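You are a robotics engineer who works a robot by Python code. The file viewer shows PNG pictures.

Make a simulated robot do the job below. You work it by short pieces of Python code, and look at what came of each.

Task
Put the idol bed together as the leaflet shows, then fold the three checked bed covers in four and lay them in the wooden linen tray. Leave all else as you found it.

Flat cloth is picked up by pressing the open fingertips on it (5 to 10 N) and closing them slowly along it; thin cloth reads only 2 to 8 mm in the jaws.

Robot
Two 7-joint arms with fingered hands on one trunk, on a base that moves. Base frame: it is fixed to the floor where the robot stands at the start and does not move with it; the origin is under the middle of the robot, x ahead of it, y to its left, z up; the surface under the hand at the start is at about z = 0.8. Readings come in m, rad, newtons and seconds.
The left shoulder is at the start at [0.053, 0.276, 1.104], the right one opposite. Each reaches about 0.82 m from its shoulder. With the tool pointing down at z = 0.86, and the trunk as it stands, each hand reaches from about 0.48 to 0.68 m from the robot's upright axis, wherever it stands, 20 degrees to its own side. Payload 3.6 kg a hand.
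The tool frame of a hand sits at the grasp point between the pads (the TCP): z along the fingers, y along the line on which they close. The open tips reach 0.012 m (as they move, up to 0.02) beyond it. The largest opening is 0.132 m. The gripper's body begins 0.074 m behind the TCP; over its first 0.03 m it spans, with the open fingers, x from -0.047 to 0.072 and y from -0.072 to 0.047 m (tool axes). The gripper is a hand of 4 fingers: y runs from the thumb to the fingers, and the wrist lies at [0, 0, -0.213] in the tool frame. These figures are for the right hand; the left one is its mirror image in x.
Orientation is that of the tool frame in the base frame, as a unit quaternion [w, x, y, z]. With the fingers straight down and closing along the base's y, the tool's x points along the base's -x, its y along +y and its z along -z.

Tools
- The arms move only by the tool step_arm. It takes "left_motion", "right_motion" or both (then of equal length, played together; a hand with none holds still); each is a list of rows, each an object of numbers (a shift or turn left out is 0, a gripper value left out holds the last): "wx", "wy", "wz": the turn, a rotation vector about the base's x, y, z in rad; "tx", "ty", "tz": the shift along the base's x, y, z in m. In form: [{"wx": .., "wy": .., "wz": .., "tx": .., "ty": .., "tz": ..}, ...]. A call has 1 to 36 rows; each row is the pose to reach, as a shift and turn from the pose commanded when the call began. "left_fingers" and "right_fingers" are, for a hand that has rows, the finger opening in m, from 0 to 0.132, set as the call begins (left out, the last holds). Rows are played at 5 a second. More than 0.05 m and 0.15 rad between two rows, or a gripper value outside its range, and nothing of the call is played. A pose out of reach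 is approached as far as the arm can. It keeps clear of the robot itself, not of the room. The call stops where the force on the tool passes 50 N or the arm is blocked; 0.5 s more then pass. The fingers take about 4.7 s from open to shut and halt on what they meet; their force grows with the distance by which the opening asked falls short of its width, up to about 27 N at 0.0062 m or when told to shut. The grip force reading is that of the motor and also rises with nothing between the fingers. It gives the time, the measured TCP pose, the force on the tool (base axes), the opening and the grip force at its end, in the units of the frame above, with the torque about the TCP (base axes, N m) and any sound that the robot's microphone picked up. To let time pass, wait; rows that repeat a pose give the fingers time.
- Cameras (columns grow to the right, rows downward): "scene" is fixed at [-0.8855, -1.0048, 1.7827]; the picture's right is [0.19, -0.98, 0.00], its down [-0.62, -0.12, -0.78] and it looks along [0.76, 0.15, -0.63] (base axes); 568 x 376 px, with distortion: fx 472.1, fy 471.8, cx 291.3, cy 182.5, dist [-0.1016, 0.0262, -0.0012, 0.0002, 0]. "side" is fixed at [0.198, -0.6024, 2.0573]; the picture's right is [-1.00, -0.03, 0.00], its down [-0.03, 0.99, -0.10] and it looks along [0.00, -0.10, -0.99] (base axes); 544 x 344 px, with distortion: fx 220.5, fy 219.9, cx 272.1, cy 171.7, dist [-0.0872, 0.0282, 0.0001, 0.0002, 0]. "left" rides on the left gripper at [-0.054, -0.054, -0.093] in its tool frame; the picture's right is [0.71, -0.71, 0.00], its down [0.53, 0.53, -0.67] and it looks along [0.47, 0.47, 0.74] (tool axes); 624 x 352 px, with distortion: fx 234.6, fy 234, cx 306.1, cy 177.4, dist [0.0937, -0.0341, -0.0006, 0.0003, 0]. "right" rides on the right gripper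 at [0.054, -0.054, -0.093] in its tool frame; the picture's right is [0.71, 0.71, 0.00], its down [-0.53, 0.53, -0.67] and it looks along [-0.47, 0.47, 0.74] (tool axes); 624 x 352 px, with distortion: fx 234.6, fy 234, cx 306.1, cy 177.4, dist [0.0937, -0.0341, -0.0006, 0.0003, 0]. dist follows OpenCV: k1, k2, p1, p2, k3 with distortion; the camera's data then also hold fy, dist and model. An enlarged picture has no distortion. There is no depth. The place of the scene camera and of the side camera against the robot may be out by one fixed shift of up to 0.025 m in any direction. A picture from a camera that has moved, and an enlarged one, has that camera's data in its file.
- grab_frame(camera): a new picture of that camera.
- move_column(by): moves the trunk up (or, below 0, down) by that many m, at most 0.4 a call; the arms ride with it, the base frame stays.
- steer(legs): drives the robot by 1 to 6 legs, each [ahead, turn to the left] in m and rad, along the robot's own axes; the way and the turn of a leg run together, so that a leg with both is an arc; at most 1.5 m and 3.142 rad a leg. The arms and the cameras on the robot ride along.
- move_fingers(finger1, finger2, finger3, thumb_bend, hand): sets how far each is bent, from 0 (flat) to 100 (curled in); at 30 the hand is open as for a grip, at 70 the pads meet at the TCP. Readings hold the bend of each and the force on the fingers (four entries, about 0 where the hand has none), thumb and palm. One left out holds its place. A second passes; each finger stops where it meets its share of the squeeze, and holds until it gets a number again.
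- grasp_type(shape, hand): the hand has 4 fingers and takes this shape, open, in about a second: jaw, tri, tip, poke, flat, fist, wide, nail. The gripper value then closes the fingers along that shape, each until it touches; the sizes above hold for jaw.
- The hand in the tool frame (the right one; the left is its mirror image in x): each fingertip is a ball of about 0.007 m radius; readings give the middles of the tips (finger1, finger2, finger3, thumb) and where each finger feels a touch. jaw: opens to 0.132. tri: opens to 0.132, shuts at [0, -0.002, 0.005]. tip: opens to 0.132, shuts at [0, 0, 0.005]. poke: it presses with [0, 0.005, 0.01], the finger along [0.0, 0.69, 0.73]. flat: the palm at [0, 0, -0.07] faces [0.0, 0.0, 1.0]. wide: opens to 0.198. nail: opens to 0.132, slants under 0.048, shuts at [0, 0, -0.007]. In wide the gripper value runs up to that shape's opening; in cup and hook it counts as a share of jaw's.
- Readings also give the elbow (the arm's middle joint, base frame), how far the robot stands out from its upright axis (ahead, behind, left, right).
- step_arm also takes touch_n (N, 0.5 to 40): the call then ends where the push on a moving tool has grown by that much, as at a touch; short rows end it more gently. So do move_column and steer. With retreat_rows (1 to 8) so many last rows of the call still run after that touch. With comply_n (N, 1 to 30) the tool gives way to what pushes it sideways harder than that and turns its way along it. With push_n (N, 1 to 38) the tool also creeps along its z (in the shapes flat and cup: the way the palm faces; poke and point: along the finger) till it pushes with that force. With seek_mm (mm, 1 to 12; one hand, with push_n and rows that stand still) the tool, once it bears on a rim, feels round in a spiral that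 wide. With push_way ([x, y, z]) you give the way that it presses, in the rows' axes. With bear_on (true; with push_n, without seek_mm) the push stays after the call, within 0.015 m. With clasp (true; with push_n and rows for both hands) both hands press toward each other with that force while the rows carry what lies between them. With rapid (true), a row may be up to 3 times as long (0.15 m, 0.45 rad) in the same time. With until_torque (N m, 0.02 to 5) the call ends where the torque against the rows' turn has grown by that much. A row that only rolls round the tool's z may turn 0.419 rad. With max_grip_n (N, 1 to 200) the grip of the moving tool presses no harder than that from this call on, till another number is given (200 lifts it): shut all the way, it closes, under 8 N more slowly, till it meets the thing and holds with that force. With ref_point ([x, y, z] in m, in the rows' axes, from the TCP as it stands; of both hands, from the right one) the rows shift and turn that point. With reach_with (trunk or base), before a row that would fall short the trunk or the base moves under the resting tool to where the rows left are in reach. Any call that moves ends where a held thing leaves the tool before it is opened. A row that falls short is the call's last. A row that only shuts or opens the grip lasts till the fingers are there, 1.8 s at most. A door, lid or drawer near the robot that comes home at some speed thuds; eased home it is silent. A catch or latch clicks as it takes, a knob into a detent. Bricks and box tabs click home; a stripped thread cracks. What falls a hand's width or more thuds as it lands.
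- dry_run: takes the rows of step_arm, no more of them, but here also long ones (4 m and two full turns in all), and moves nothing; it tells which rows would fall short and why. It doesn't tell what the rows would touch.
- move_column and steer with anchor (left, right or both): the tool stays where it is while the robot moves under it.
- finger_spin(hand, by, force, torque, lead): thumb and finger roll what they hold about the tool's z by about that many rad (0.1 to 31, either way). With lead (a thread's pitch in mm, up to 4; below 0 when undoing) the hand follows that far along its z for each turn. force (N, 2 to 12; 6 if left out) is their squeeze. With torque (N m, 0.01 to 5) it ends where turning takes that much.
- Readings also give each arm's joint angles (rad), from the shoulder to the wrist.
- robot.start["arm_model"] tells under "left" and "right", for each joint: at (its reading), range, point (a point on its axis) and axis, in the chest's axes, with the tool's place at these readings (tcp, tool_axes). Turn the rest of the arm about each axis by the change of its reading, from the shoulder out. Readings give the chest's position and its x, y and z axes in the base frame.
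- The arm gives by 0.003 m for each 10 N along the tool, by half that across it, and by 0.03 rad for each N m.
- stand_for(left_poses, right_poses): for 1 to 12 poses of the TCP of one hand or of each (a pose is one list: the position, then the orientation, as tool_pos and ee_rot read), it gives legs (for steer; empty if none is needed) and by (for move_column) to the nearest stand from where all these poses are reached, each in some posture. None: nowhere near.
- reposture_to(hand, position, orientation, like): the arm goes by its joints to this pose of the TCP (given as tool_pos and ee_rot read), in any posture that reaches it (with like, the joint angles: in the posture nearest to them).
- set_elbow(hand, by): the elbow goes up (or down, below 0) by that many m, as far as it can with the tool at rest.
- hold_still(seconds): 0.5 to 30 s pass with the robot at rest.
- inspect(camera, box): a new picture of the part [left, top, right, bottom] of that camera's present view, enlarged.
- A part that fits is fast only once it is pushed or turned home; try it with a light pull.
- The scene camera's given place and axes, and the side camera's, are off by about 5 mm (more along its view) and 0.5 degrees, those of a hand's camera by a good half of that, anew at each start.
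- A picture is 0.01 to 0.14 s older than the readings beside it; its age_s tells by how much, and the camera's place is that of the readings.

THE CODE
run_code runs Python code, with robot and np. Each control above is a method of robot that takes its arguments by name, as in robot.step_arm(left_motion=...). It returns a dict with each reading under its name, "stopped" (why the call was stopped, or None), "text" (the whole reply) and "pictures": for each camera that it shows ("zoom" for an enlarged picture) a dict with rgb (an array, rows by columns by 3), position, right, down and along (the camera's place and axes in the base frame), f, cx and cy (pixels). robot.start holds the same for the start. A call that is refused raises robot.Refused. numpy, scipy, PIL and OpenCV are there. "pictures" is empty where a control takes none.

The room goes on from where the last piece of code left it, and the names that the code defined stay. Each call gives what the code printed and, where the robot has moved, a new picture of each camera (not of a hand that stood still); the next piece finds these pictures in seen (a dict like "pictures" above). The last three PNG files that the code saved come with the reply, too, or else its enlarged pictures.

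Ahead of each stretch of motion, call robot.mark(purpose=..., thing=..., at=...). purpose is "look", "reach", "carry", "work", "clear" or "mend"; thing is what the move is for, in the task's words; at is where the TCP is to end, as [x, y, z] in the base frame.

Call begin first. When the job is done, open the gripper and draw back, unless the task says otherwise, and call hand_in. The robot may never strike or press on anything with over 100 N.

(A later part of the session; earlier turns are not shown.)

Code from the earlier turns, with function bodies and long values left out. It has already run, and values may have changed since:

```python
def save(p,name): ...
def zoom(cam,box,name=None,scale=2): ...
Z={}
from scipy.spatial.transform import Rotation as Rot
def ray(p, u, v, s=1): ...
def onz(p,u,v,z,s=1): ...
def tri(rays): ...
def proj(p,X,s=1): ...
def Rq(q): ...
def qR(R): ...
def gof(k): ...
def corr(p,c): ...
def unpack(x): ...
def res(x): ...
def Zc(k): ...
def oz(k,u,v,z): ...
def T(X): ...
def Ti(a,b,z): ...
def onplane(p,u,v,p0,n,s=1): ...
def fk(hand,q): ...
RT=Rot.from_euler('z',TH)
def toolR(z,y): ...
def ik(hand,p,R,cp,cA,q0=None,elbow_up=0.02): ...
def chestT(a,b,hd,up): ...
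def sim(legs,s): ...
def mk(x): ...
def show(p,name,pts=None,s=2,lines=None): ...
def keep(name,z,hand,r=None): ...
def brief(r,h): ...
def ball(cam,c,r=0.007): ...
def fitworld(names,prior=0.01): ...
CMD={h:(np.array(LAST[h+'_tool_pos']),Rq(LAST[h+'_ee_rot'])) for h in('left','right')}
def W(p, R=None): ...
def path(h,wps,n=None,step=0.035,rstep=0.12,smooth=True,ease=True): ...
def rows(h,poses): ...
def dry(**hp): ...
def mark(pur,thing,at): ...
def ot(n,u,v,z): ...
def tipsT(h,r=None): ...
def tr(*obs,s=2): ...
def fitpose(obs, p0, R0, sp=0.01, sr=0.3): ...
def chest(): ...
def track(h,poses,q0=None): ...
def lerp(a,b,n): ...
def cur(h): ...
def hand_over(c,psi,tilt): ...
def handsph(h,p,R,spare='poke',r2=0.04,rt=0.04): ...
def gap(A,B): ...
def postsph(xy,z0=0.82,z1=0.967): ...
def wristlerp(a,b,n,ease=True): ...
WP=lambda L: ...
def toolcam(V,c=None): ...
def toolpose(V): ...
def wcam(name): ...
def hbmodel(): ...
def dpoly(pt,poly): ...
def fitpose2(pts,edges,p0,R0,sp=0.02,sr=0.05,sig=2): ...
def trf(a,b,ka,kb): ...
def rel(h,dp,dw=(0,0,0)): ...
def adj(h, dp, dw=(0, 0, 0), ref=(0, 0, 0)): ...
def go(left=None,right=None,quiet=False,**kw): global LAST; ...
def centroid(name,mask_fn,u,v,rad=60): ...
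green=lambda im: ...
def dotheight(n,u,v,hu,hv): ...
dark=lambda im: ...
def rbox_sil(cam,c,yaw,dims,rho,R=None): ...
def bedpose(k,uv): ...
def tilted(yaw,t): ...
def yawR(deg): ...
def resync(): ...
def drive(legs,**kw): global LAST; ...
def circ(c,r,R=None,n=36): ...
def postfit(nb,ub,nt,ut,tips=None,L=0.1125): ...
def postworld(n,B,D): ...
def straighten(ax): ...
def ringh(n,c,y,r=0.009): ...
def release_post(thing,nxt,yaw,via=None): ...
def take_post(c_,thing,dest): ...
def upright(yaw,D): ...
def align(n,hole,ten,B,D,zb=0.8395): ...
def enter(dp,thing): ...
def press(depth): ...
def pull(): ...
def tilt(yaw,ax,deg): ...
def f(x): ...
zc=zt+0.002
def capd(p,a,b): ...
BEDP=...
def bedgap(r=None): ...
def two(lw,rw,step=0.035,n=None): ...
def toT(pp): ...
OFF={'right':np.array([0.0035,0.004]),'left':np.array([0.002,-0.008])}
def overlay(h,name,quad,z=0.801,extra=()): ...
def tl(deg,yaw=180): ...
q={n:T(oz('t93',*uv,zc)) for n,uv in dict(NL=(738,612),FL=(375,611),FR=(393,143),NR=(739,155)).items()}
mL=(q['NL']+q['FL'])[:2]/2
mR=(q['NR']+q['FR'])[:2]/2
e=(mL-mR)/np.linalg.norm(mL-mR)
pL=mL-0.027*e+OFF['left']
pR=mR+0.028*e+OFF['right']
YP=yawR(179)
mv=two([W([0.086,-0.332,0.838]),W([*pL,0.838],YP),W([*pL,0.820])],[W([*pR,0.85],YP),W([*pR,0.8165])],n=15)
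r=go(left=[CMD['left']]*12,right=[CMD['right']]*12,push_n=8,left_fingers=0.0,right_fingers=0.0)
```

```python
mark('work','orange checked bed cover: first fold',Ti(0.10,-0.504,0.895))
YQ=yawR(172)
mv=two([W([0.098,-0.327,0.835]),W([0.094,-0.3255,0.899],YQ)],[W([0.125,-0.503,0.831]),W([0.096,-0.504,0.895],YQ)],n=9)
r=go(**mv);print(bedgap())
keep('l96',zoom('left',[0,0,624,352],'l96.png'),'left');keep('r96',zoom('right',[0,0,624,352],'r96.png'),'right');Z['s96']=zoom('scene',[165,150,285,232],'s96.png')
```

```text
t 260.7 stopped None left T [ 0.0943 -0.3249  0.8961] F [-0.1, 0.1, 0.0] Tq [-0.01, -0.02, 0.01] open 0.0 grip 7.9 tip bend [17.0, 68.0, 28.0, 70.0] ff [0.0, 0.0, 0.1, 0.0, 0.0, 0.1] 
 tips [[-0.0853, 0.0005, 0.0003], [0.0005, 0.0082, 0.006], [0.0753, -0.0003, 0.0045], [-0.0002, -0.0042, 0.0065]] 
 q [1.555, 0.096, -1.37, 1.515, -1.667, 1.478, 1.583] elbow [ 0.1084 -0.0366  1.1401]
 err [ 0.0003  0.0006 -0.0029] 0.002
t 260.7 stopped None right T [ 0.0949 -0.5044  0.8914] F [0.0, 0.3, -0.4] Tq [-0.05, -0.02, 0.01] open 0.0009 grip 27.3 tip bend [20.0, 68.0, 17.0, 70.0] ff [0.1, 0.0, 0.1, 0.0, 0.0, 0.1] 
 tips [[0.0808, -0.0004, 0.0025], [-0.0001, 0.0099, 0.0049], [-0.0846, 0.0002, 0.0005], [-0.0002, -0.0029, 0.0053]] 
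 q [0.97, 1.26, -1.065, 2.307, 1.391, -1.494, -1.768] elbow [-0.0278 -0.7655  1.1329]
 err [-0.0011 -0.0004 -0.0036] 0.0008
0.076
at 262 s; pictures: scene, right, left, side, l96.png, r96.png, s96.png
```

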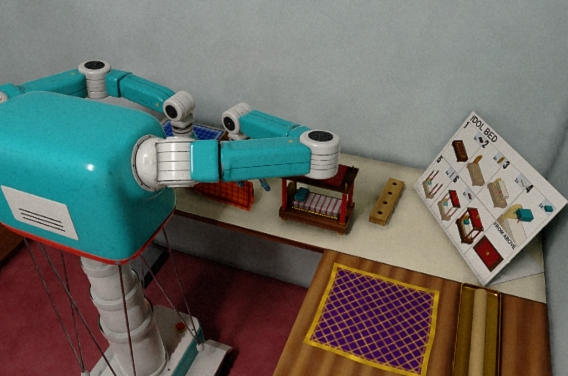

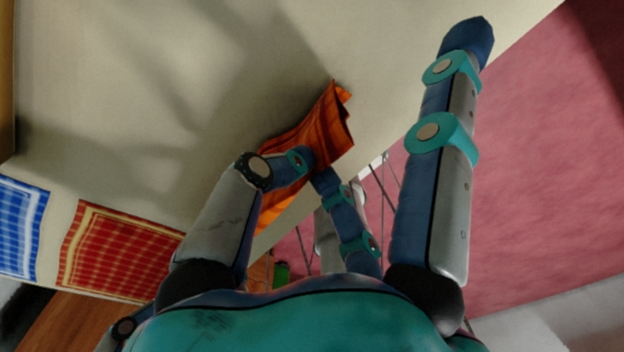

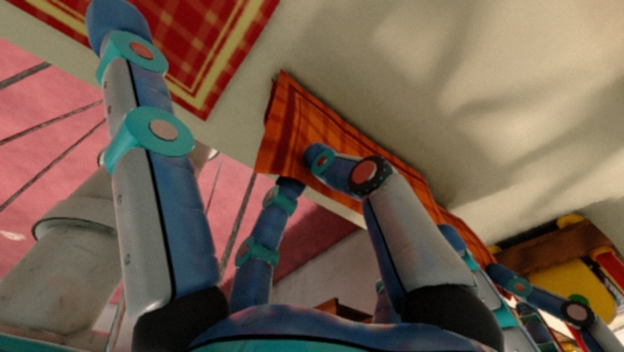

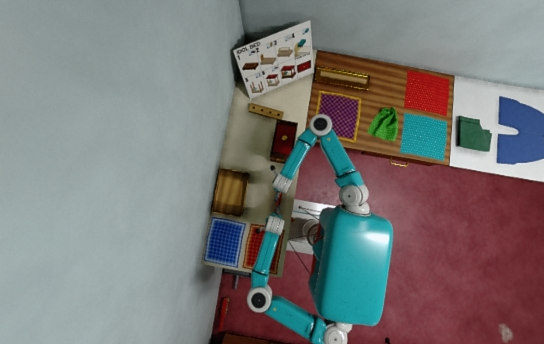

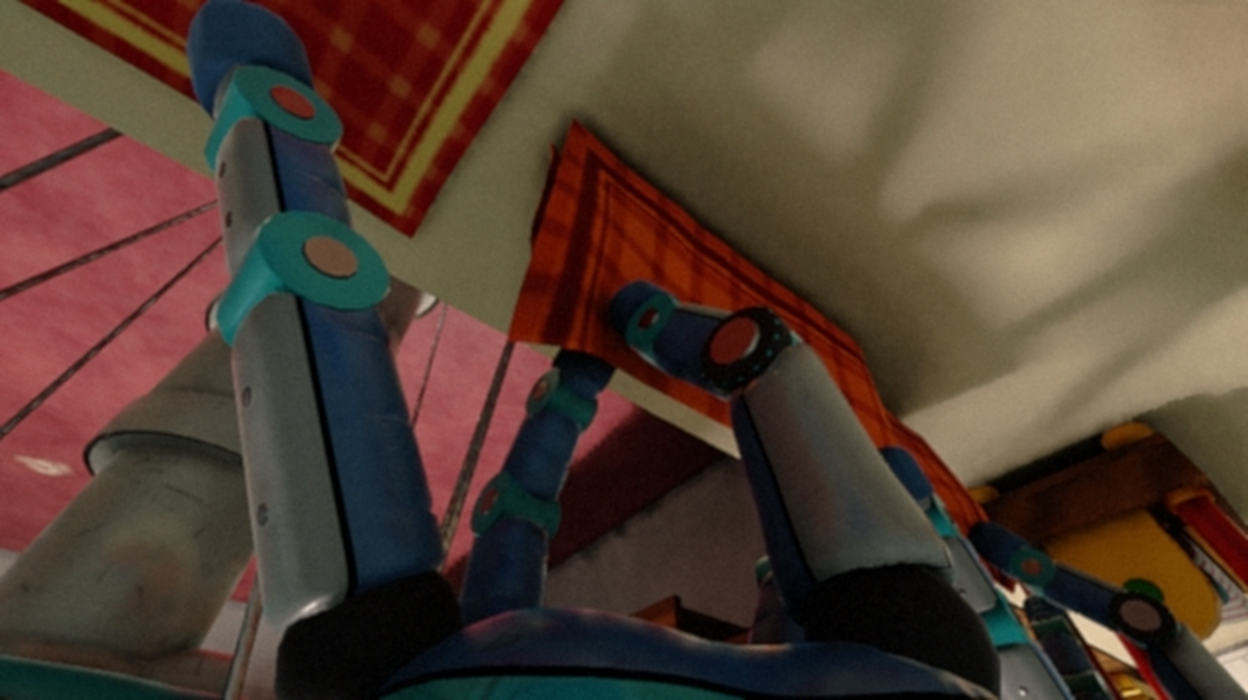

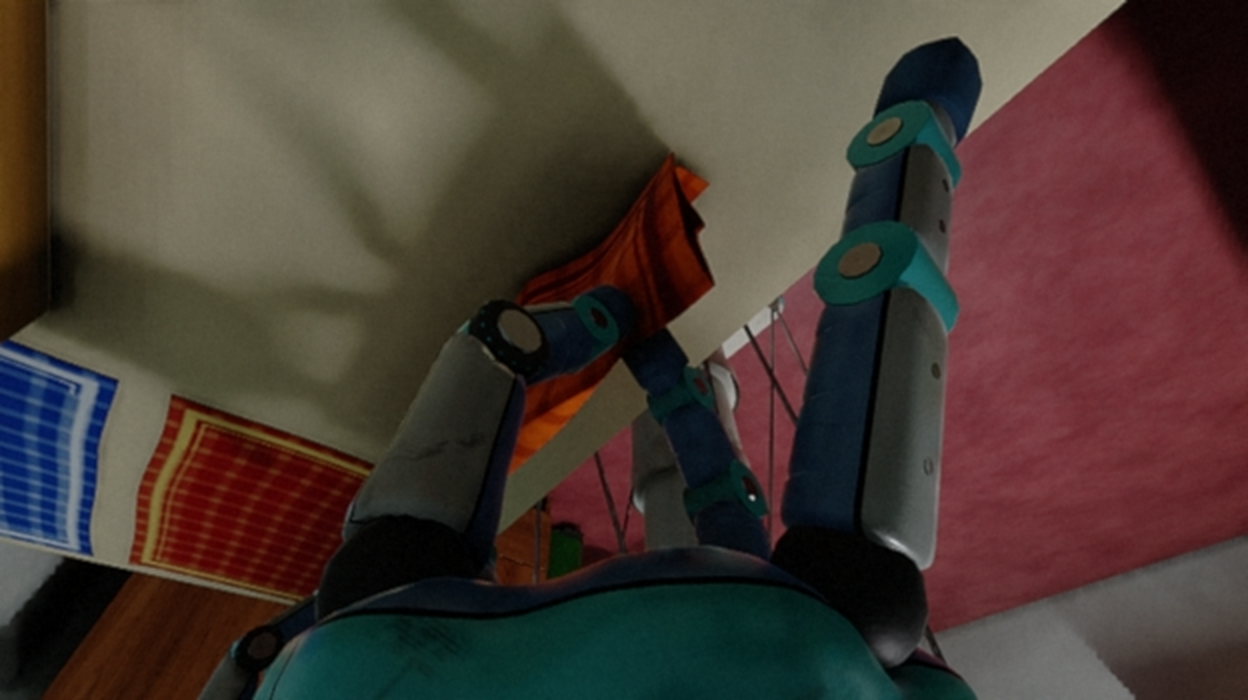

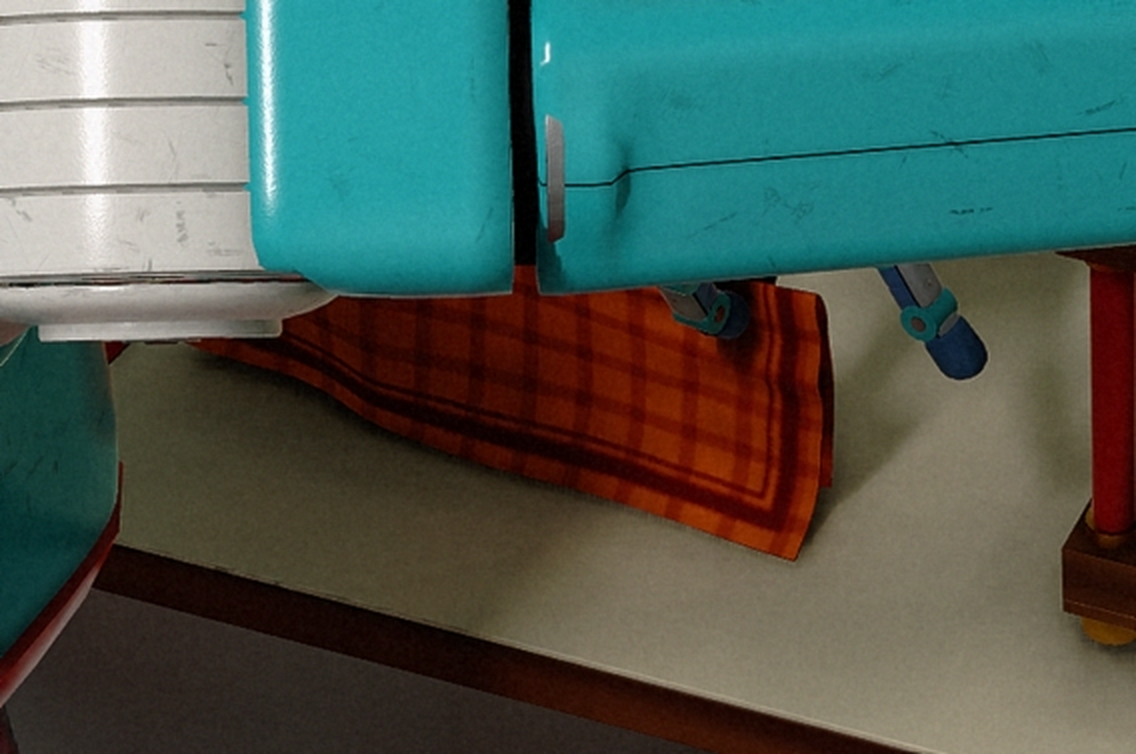

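```python
def tri2(a,b):
    def R(o): return ray(Zc(o[0]),o[1],o[2],2) if o[0][0] in 'st' else ray(wcam(o[0]),o[1],o[2],2)
    x,e=tri([R(a),R(b)]);return T(x),round(float(e),4)
print(tri2(('r96',708,184),('s96',796,560)),tri2(('r96',672,154),('s96',831,486)),tri2(('r96',713,287),('s96',819,295)))
for z in(0.802,0.81,0.818): print(ot('l96',575,120,z),ot('l96',553,146,z))
```

```text
(array([ 0.0669, -0.5284,  0.7951]), 0.0017) (array([ 0.0906, -0.5317,  0.809 ]), 0.0016) (array([ 0.089 , -0.5328,  0.893 ]), 0.0013)
[ 0.1033 -0.2978  0.802 ] [ 0.091  -0.2963  0.802 ]
[ 0.1056 -0.2969  0.81  ] [ 0.0938 -0.2955  0.81  ]
[ 0.1079 -0.296   0.818 ] [ 0.0966 -0.2947  0.818 ]
at 262 s; pictures: none, as the robot has not moved
```

```python
def layrows(h,prof,tiltdeg,dirv=(1,0)):
    p,R=CMD[h];d=RT.apply([dirv[0],dirv[1],0]);out=[]
    ax=R.apply([1,0,0]);ax[2]=0;ax/=np.linalg.norm(ax)
    if np.dot(np.cross(ax,[0,0,1]),d)<0: ax=-ax
    for i,(s,dz) in enumerate(prof):
        u=(i+1)/len(prof)
        out.append((p+d*s+[0,0,dz],Rot.from_rotvec(ax*np.radians(tiltdeg)*u)*R))
    return out
prof=[(0.008,-0.003),(0.02,-0.007),(0.034,-0.014),(0.048,-0.023),(0.061,-0.034),(0.073,-0.046),(0.083,-0.057),(0.091,-0.066),(0.097,-0.072),(0.101,-0.075)]
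L=layrows('left',prof,14);R_=layrows('right',prof,14)
print(toT(L[-1])[0],toT(L[-1])[1].apply([0,0,1]),toT(R_[-1])[0],toT(R_[-1])[1].apply([0,0,1]))
d=dry(left=L,right=R_)
if 'every row is in reach' in d['text']:
    r=go(left=L,right=R_);print(bedgap())
    keep('l97',zoom('left',[0,0,624,352],'l97.png'),'left');keep('r97',zoom('right',[0,0,624,352],'r97.png'),'right');Z['t97']=zoom('side',[240,165,305,230],'t97.png')
```

```text
[ 0.195  -0.3255  0.824 ] [-0.2396  0.0337 -0.9703] [ 0.197 -0.504  0.82 ] [-0.2396  0.0337 -0.9703]
left hand would fall short: row 8, 9, 10 (row 8: the arm would meet the robot's body; short by 0.005 m and 0.017 rad; the last pose is in reach with the trunk moved by -0.1 m; with reach_with the robot looks for a place from which the rows are in reach)
left fingertips at the last pose, as now bent (base frame): [[0.314, -0.412, 0.82], [0.28, -0.491, 0.817], [0.268, -0.566, 0.817], [0.292, -0.495, 0.814]]
right fingertips at the last pose, as now bent (base frame): [[0.243, -0.749, 0.814], [0.255, -0.669, 0.814], [0.289, -0.59, 0.816], [0.268, -0.672, 0.811]]
at 262 s; pictures: scene, side
```

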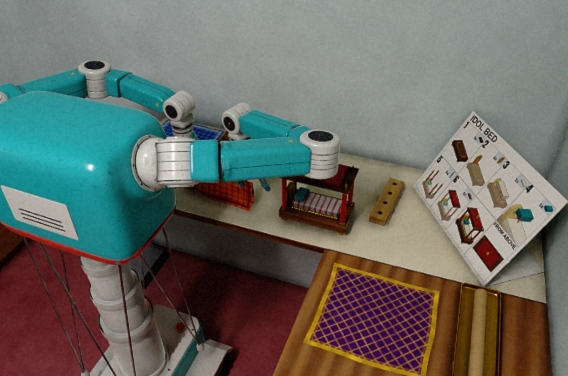

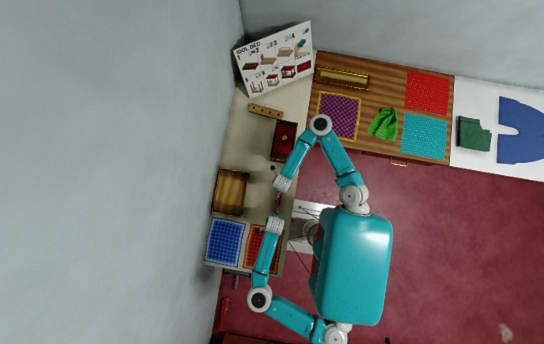

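```python
ext=[(0.112,-0.075),(0.124,-0.074),(0.132,-0.066)]
for tL in(0,4):
    L=layrows('left',prof+ext,tL);R_=layrows('right',prof+ext,12)
    d=dry(left=L,right=R_)
```

```text
every row is in reach
left fingertips at the last pose, as now bent (base frame): [[0.344, -0.416, 0.829], [0.312, -0.496, 0.824], [0.3, -0.57, 0.826], [0.325, -0.499, 0.824]]
right fingertips at the last pose, as now bent (base frame): [[0.274, -0.754, 0.823], [0.286, -0.673, 0.823], [0.32, -0.594, 0.825], [0.299, -0.676, 0.82]]
left hand would fall short: row 12, 13 (row 12: the arm would meet the robot's body; short by 0.006 m and 0.0 rad; the last pose is in reach with the trunk moved by -0.15 m; with reach_with the robot looks for a place from which the rows are in reach)
left fingertips at the last pose, as now bent (base frame): [[0.344, -0.416, 0.829], [0.312, -0.496, 0.824], [0.3, -0.57, 0.826], [0.324, -0.499, 0.823]]
right fingertips at the last pose, as now bent (base frame): [[0.274, -0.754, 0.823], [0.286, -0.673, 0.823], [0.32, -0.594, 0.825], [0.299, -0.676, 0.82]]
at 262 s; pictures: scene, side
```

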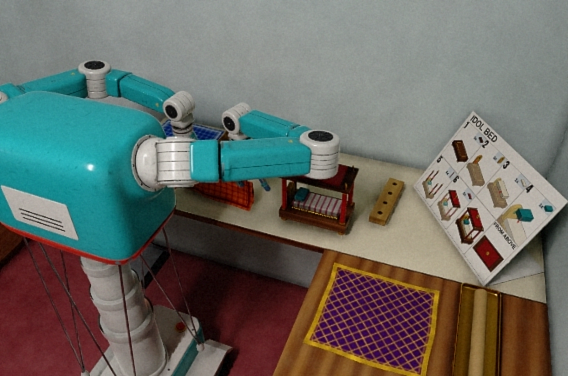

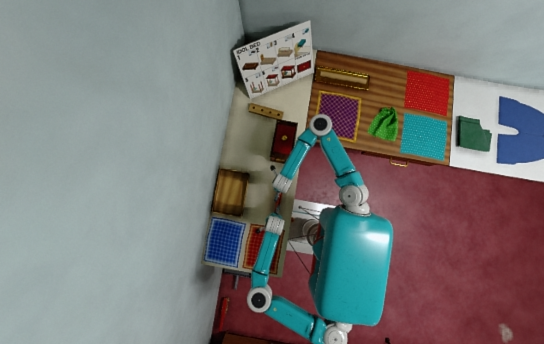

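```python
L=layrows('left',prof,0);R_=layrows('right',prof,8)
r=go(left=L,right=R_);print(bedgap())
keep('l97',zoom('left',[0,0,624,352],'l97.png'),'left');keep('r97',zoom('right',[0,0,624,352],'r97.png'),'right');Z['t97']=zoom('side',[240,165,305,230],'t97.png')
```

```text
t 264.7 stopped None left T [ 0.1951 -0.3249  0.8203] F [-0.1, 0.1, 0.2] Tq [-0.02, -0.03, 0.0] open 0.0 grip 7.9 tip bend [17.0, 68.0, 28.0, 70.0] ff [0.1, 0.1, 0.0, 0.0, 0.0, 0.0] 
 tips [[-0.0853, 0.0005, 0.0003], [0.0005, 0.0082, 0.006], [0.0753, -0.0003, 0.0045], [-0.0002, -0.0042, 0.0065]] 
 q [1.459, -0.023, -1.438, 0.988, -1.693, 1.353, 1.164] elbow [ 0.0926 -0.0611  1.1   ]
 err [ 0.0001  0.0006 -0.0037] 0.0047
t 264.7 stopped None right T [ 0.1963 -0.5047  0.8163] F [0.1, 0.6, 0.1] Tq [-0.09, -0.01, 0.03] open 0.0007 grip 26.7 tip bend [20.0, 68.0, 17.0, 70.0] ff [0.1, 0.0, 0.0, 0.0, 0.0, 0.0] 
 tips [[0.0808, -0.0004, 0.0025], [-0.0001, 0.0099, 0.0049], [-0.0846, 0.0002, 0.0005], [-0.0002, -0.0029, 0.0053]] 
 q [0.995, 0.974, -1.143, 1.689, 1.419, -1.478, -2.129] elbow [ 0.0242 -0.7108  1.0831]
 err [-0.0007 -0.0007 -0.0037] 0.0066
0.016
at 265 s; pictures: scene, right, left, side, l97.png, r97.png, t97.png
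```

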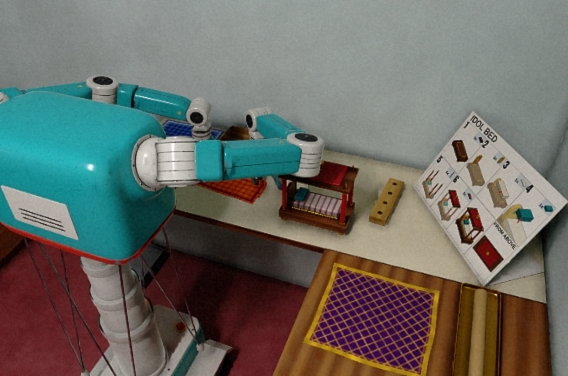

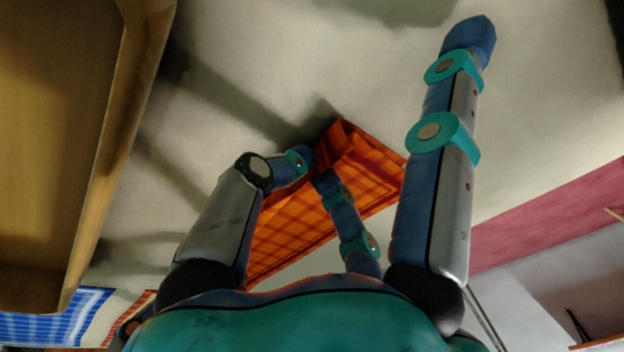

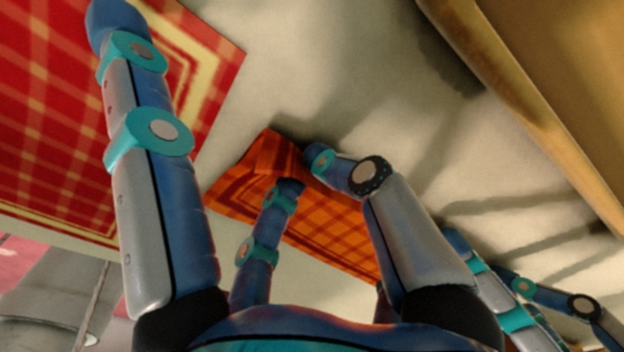

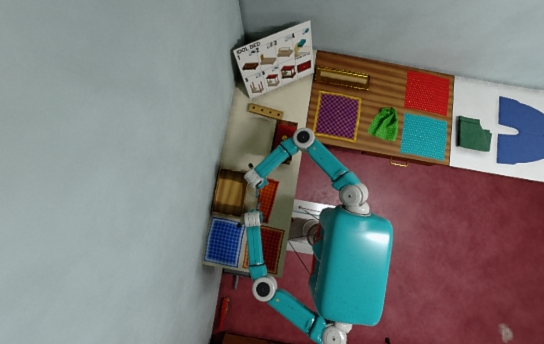

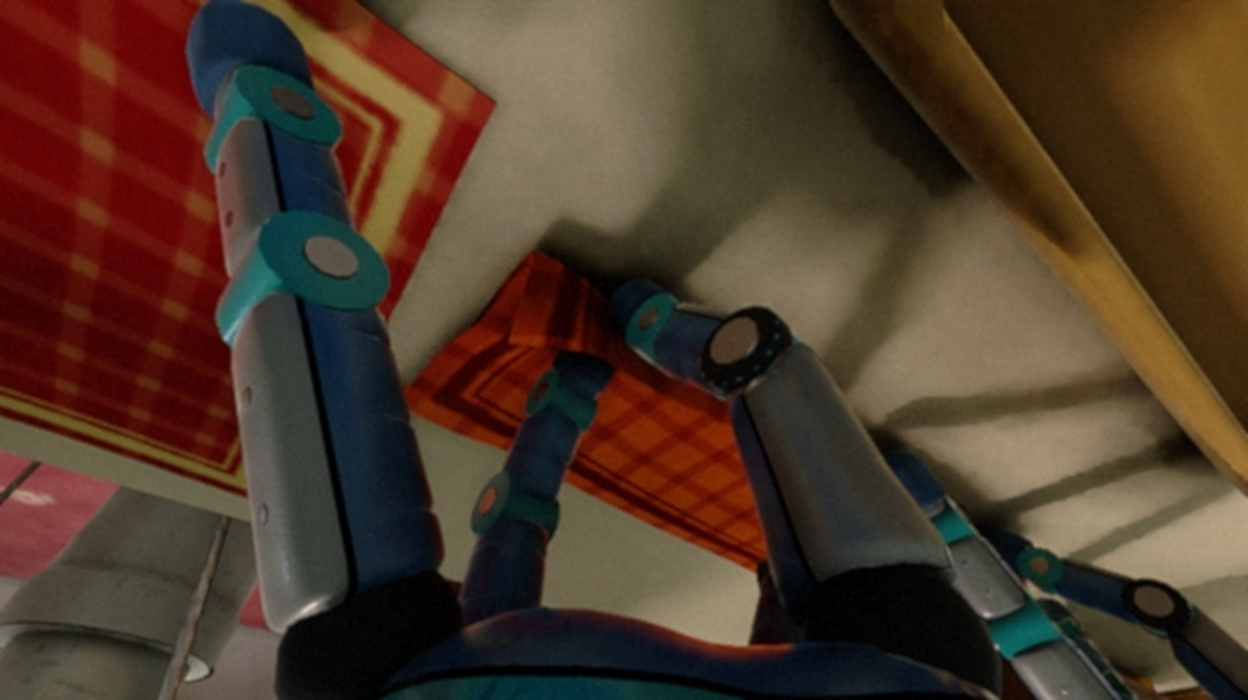

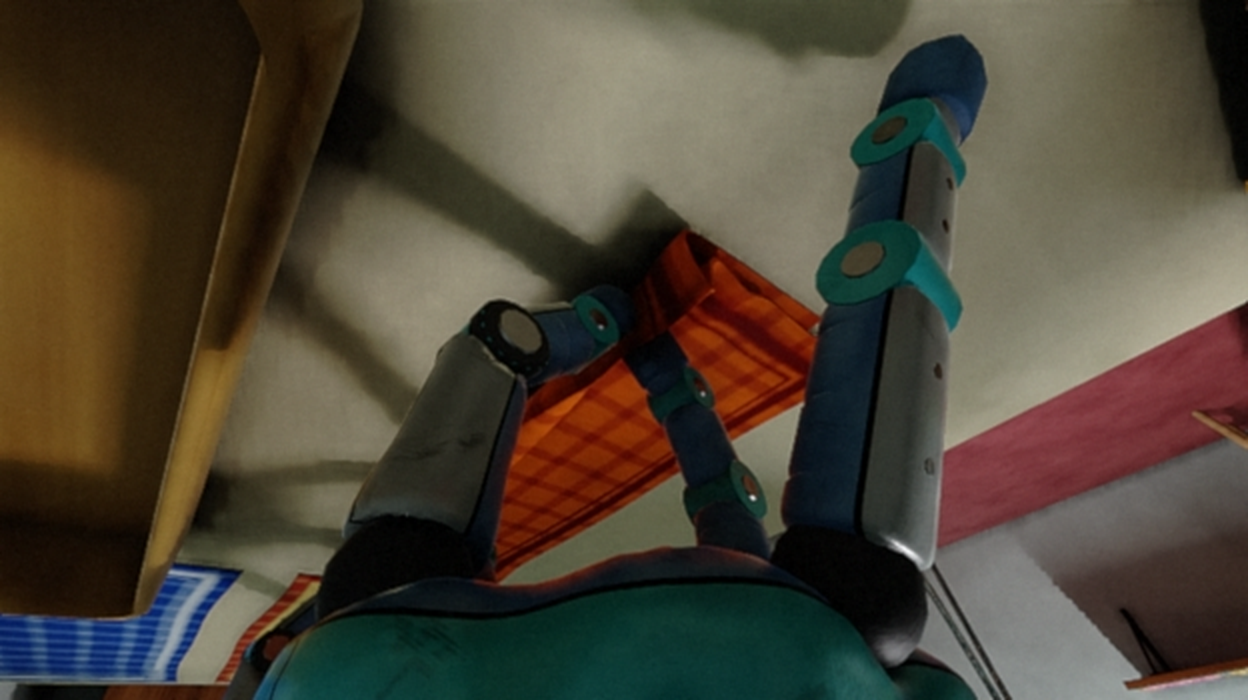

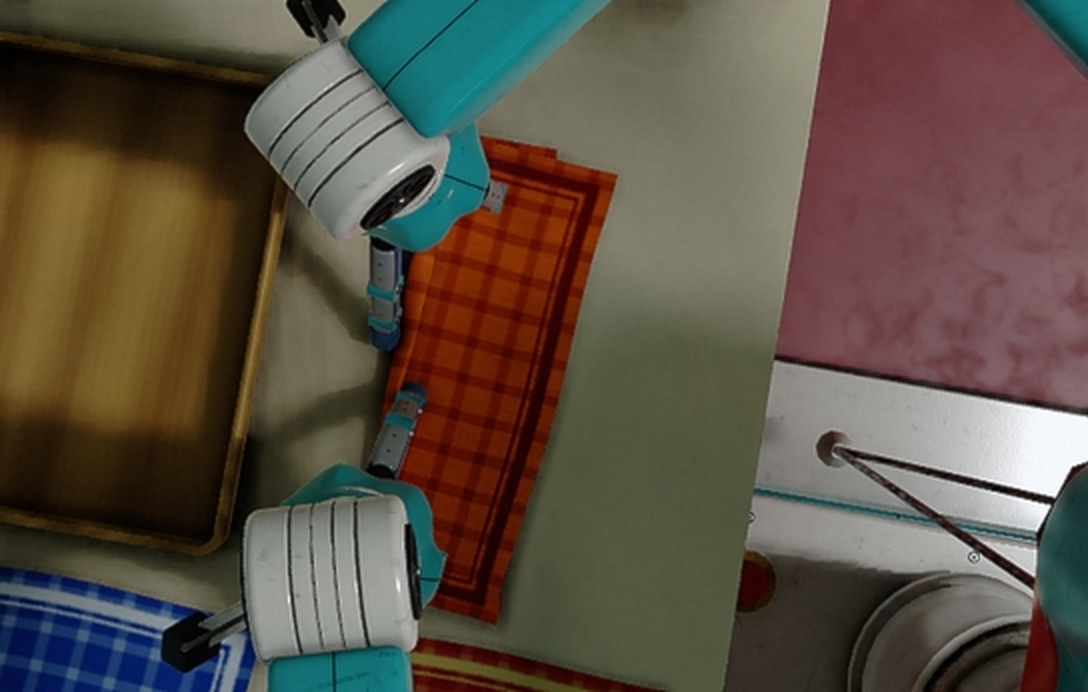

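```python
for n,uv in dict(topR=(617,175),botR=(556,149),topL=(496,624)).items(): print(n,T(oz('t97',*uv,zc+0.002)))
Z['s97']=zoom('scene',[190,160,285,220],'s97.png');keep('l98',zoom('left',[180,100,340,230],'l98.png'),'left');keep('r98',zoom('right',[290,90,450,230],'r98.png'),'right')
```

```text
topR [ 0.0982 -0.5258  0.7987]
botR [ 0.1329 -0.5342  0.7987]
topL [ 0.1232 -0.2815  0.7987]
at 265 s; pictures: s97.png, l98.png, r98.png
```

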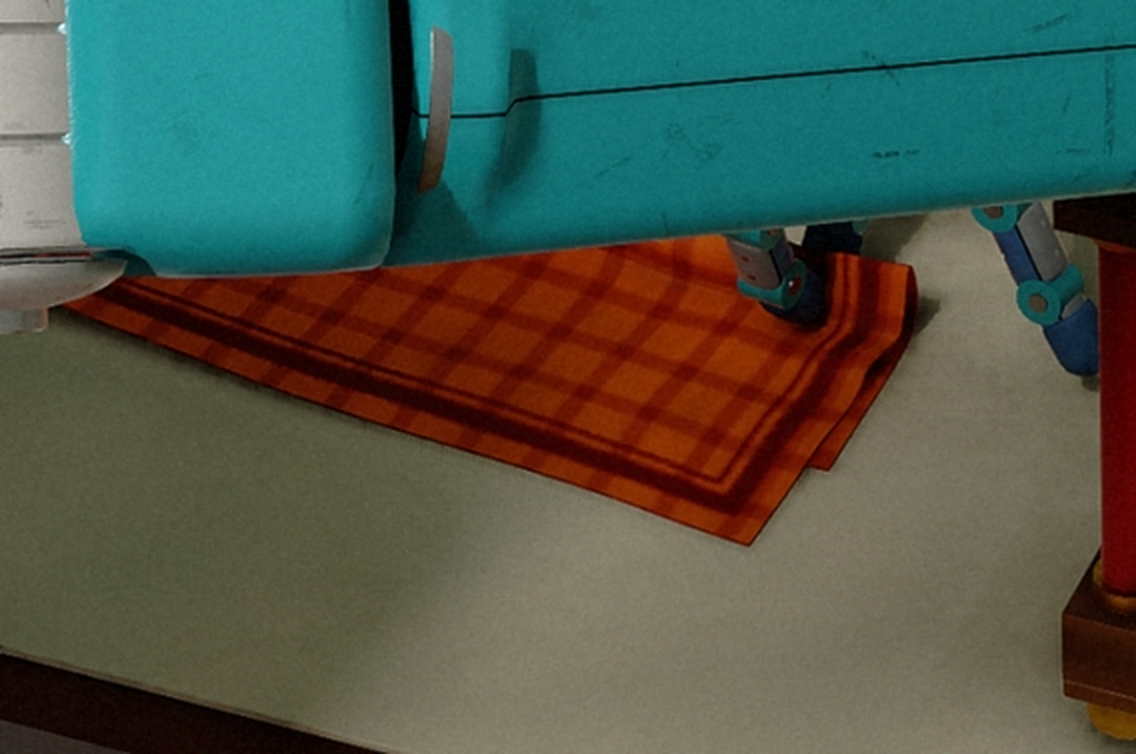

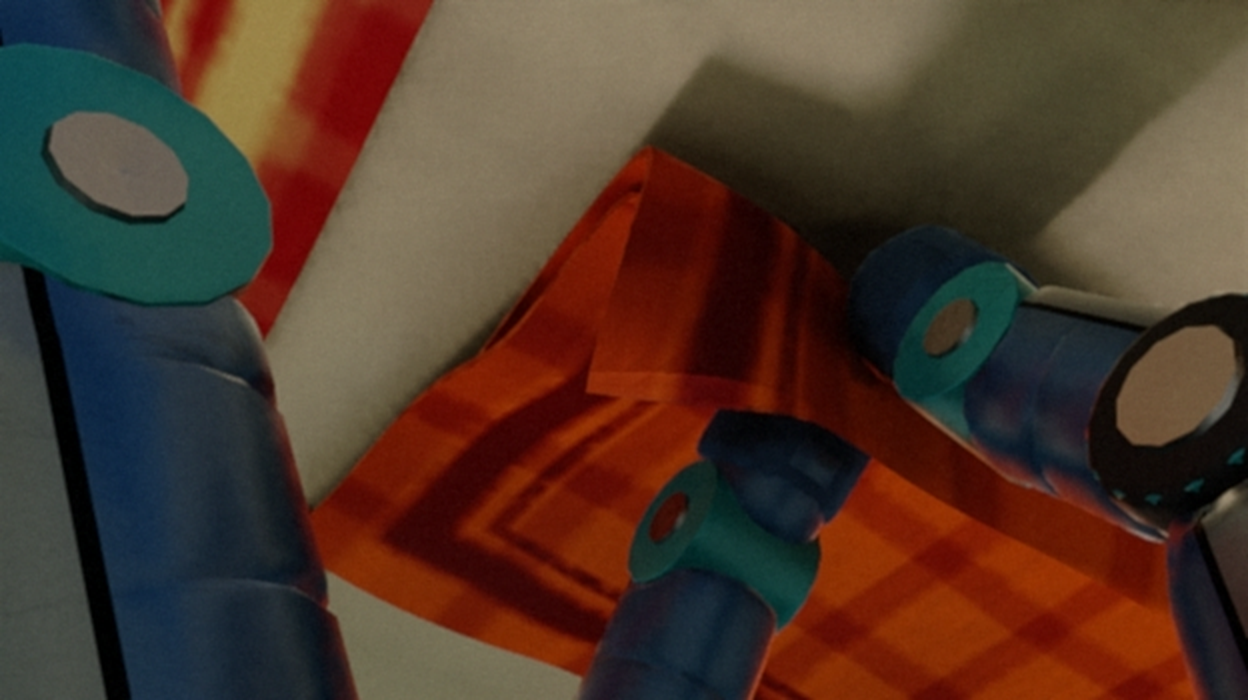

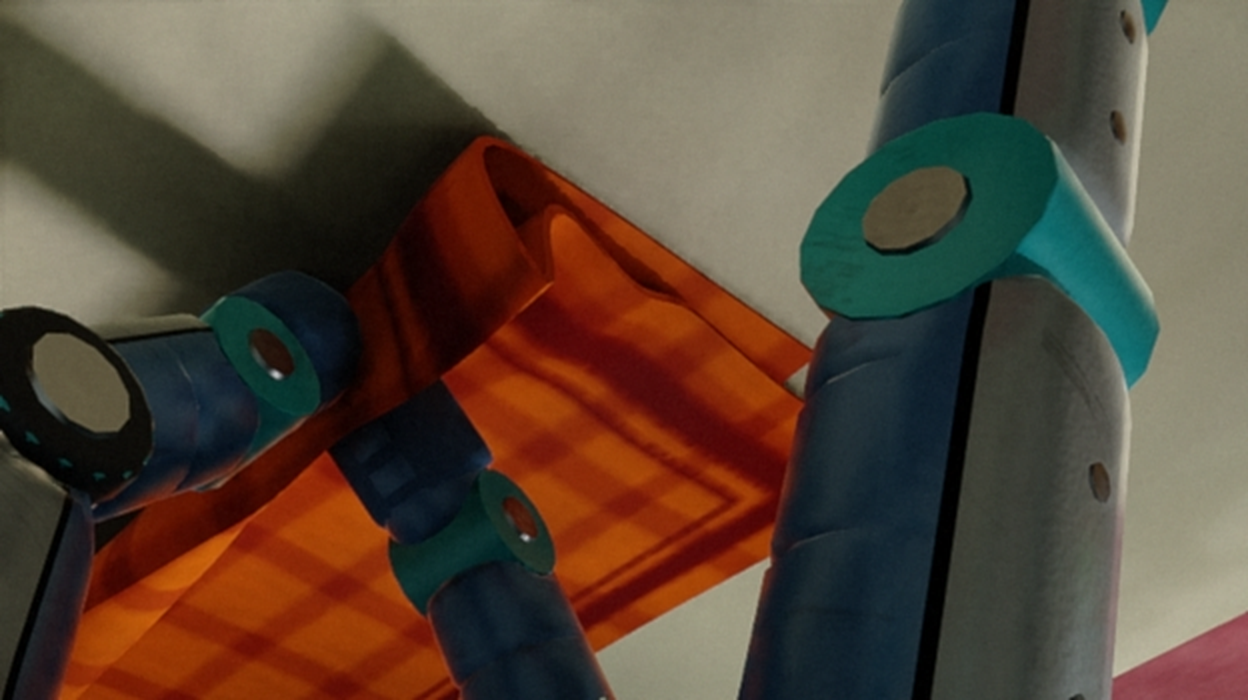

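```python
def bytip(h,tipT,tilt,yaw,y=0.015):
    # pose with the near fingertip (finger2) centre at tipT, tool turned about its x by tilt (deg; + = wrist toward -y side)
    R=yawR(yaw)*Rot.from_rotvec([np.radians(tilt),0,0])
    return W(np.array(tipT)-R.apply([0,y,0.005]),R)
print(toT(bytip('right',[0.2,-0.5,0.815],10,172))[1].apply([0,0,1]),tipsT('left')[1],tipsT('right')[1])
```

```text
[ 0.172  -0.0242 -0.9848] [ 0.1869 -0.3243  0.8143] [ 0.186  -0.5032  0.8128]
at 265 s; pictures: none, as the robot has not moved
```

```python
mark('work','orange checked bed cover: smooth the first fold',Ti(0.235,-0.504,0.82))
r=go(left=[adj('left',[0.001,0,-0.002]),adj('left',[0.005,0,-0.002])],right=[adj('right',[0.001,0,-0.002]),adj('right',[0.005,0,-0.002])],left_fingers=0.018,right_fingers=0.018,quiet=True)
print(r['stopped'],r['left_opening'],r['right_opening'],tipsT('left')[1],tipsT('right')[1])
zoom('right',[270,80,450,230],'r99.png')
us=np.linspace(0,1,6)[1:]
L=[bytip('left',[0.186+0.022*u,-0.3235,0.8165],16*u,172) for u in us]
R_=[bytip('right',[0.186+0.030*u,-0.5025,0.8135],-6+22*u,172) for u in us]
r=go(left=L,right=R_);print(bedgap(),tipsT('left'),tipsT('right'))
zoom('right',[270,80,450,230],'r100.png');Z['t100']=zoom('side',[240,165,305,230],'t100.png')
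```

```text
None 0.018 0.0185 [ 0.1856 -0.3232  0.8137] [ 0.1861 -0.5029  0.8113]
t 267.0 stopped None left T [ 0.2204 -0.325   0.8215] F [0.2, 0.1, 0.4] Tq [-0.01, 0.05, 0.0] open 0.0189 grip 0.1 tip bend [7.0, 64.0, 6.0, 64.0] ff [0.1, 0.0, 0.1, 0.0, 0.1, 0.0] 
 tips [[-0.0938, 0.0005, -0.0076], [0.0001, 0.0165, 0.0056], [0.0957, -0.0003, -0.0082], [-0.0002, -0.0167, 0.0053]] 
 q [1.492, 0.042, -1.541, 1.189, -1.932, 1.223, 1.403] elbow [ 0.1015 -0.0457  1.1112]
 err [-0.0005  0.0003 -0.0039] 0.0056
t 267.0 stopped None right T [ 0.2288 -0.5047  0.8185] F [-0.5, -0.5, -0.1] Tq [0.07, -0.09, 0.03] open 0.0194 grip 0.0 tip bend [6.0, 65.0, 5.0, 64.0] ff [0.1, 0.0, 0.0, 0.1, 0.0, 0.1] 
 tips [[0.0946, 0.0003, -0.0079], [0.0003, 0.0159, 0.0048], [-0.0957, -0.0002, -0.0088], [-0.0007, -0.0154, 0.0053]] 
 q [0.941, 1.038, -1.164, 1.918, 0.984, -1.307, -1.892] elbow [ 0.0066 -0.7285  1.0819]
 err [-0.0001 -0.0004 -0.0039] 0.0028
0.014 [[ 0.231  -0.2318  0.8283]
 [ 0.2062 -0.3232  0.8116]
 [ 0.2051 -0.4195  0.8299]
 [ 0.2378 -0.3273  0.8209]] [[ 0.2132 -0.598   0.826 ]
 [ 0.2149 -0.503   0.8095]
 [ 0.24   -0.4096  0.827 ]
 [ 0.245  -0.5063  0.8176]]
at 267 s; pictures: scene, right, left, side, r99.png, r100.png, t100.png
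```

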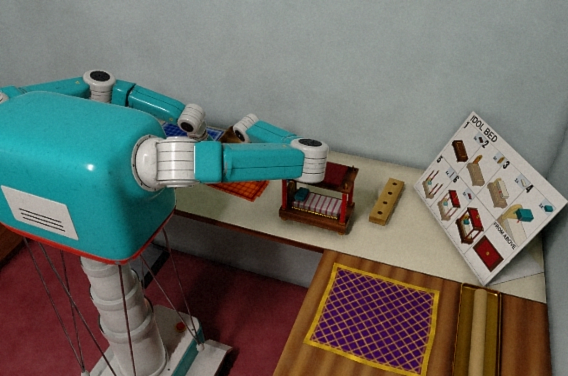

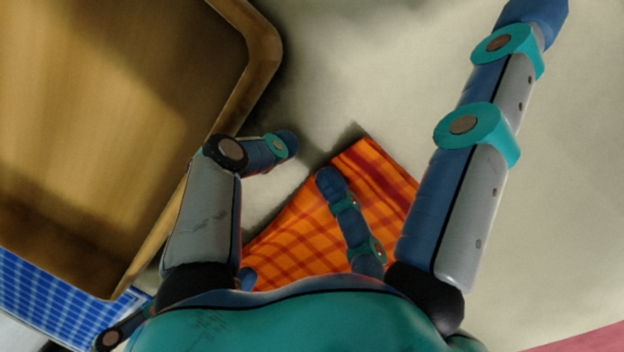

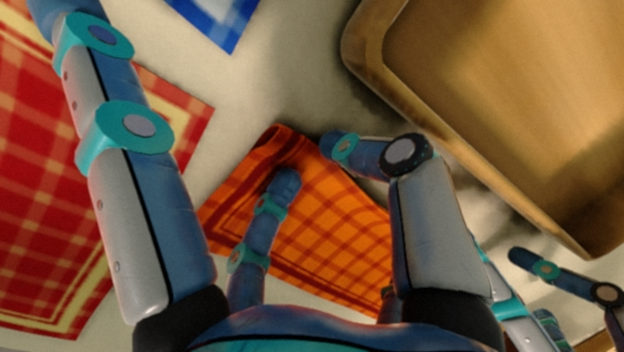

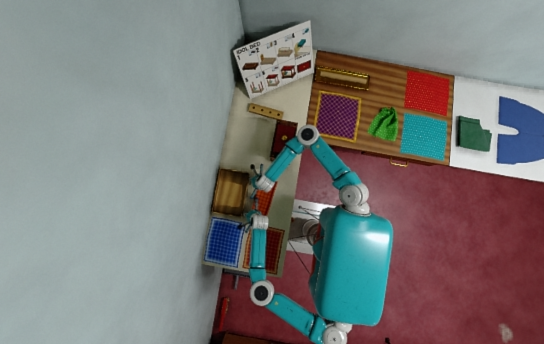

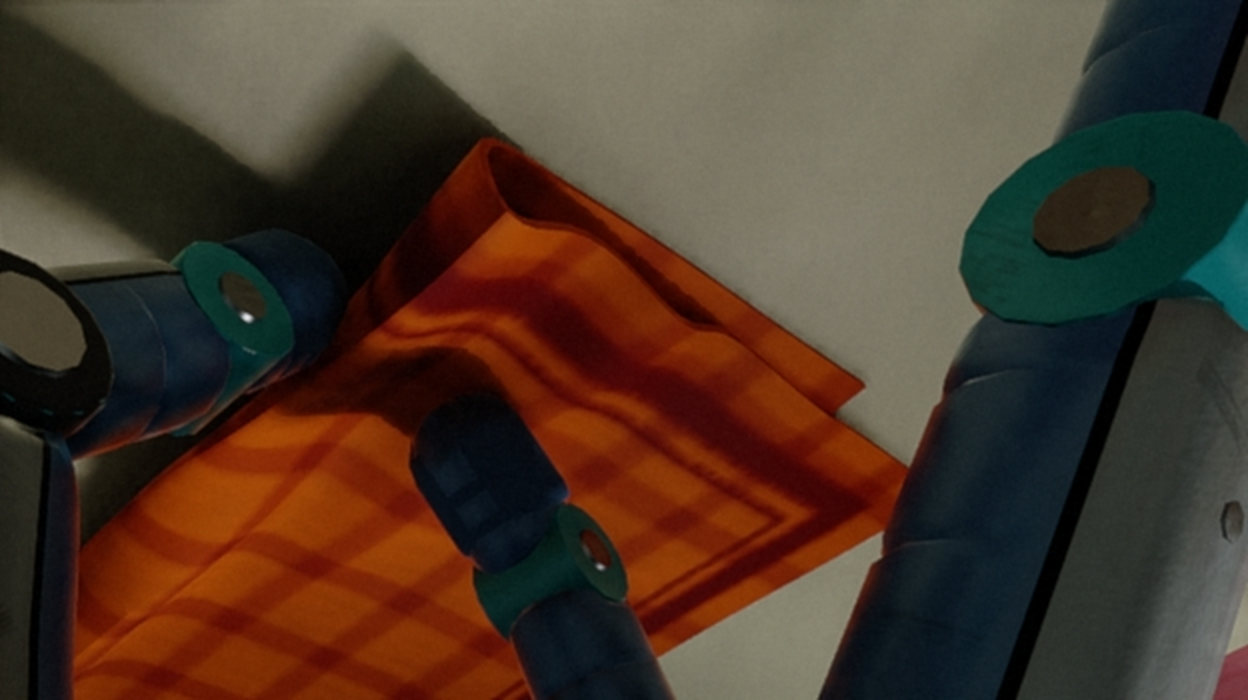

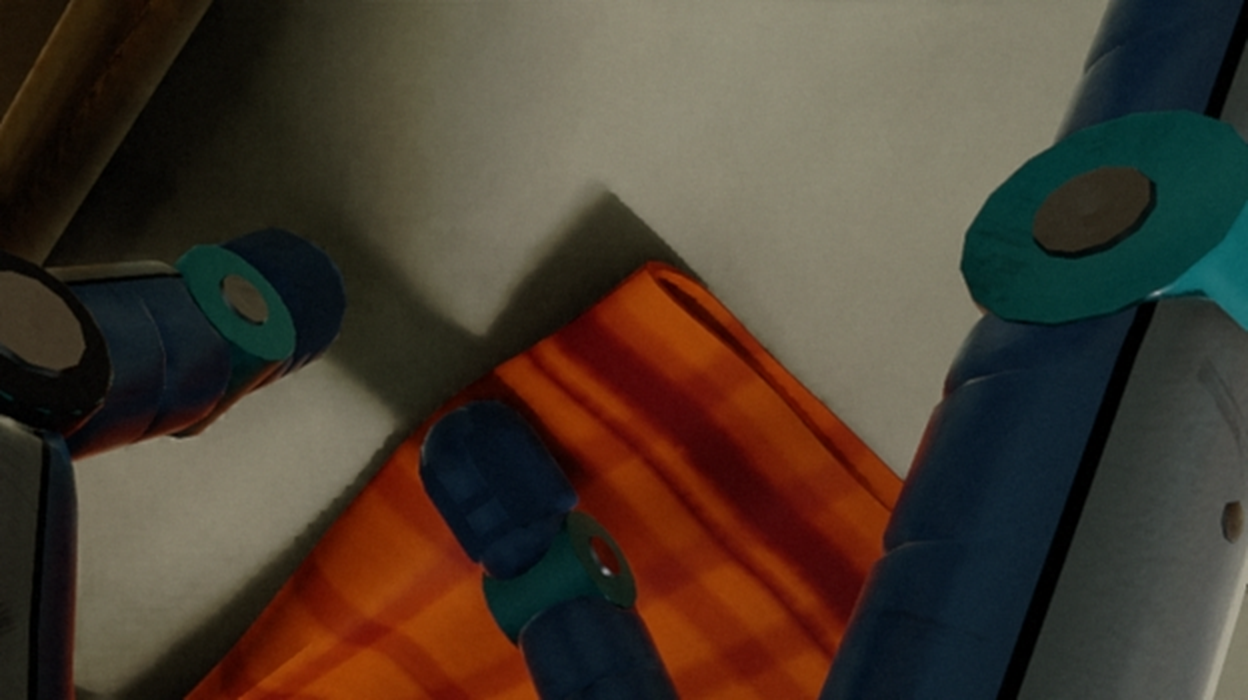

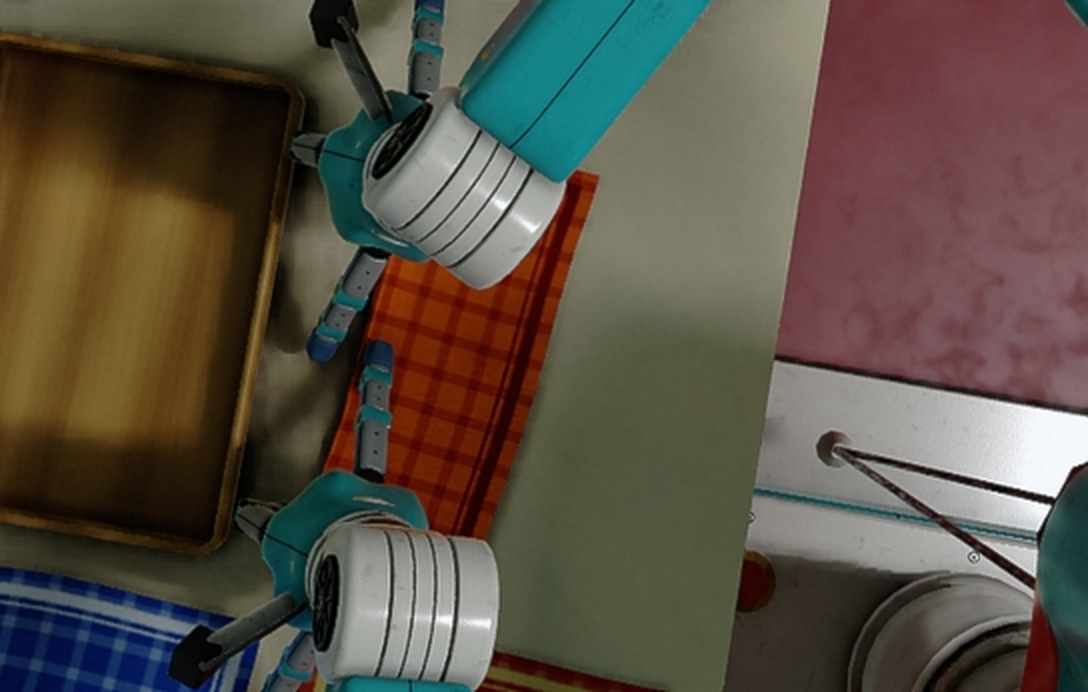

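```python
resync()
Z['s101']=zoom('scene',[190,160,285,220],'s101.png');keep('l101',zoom('left',[150,100,400,310],'l101.png'),'left')
```

```text
at 267 s; pictures: s101.png, l101.png
```

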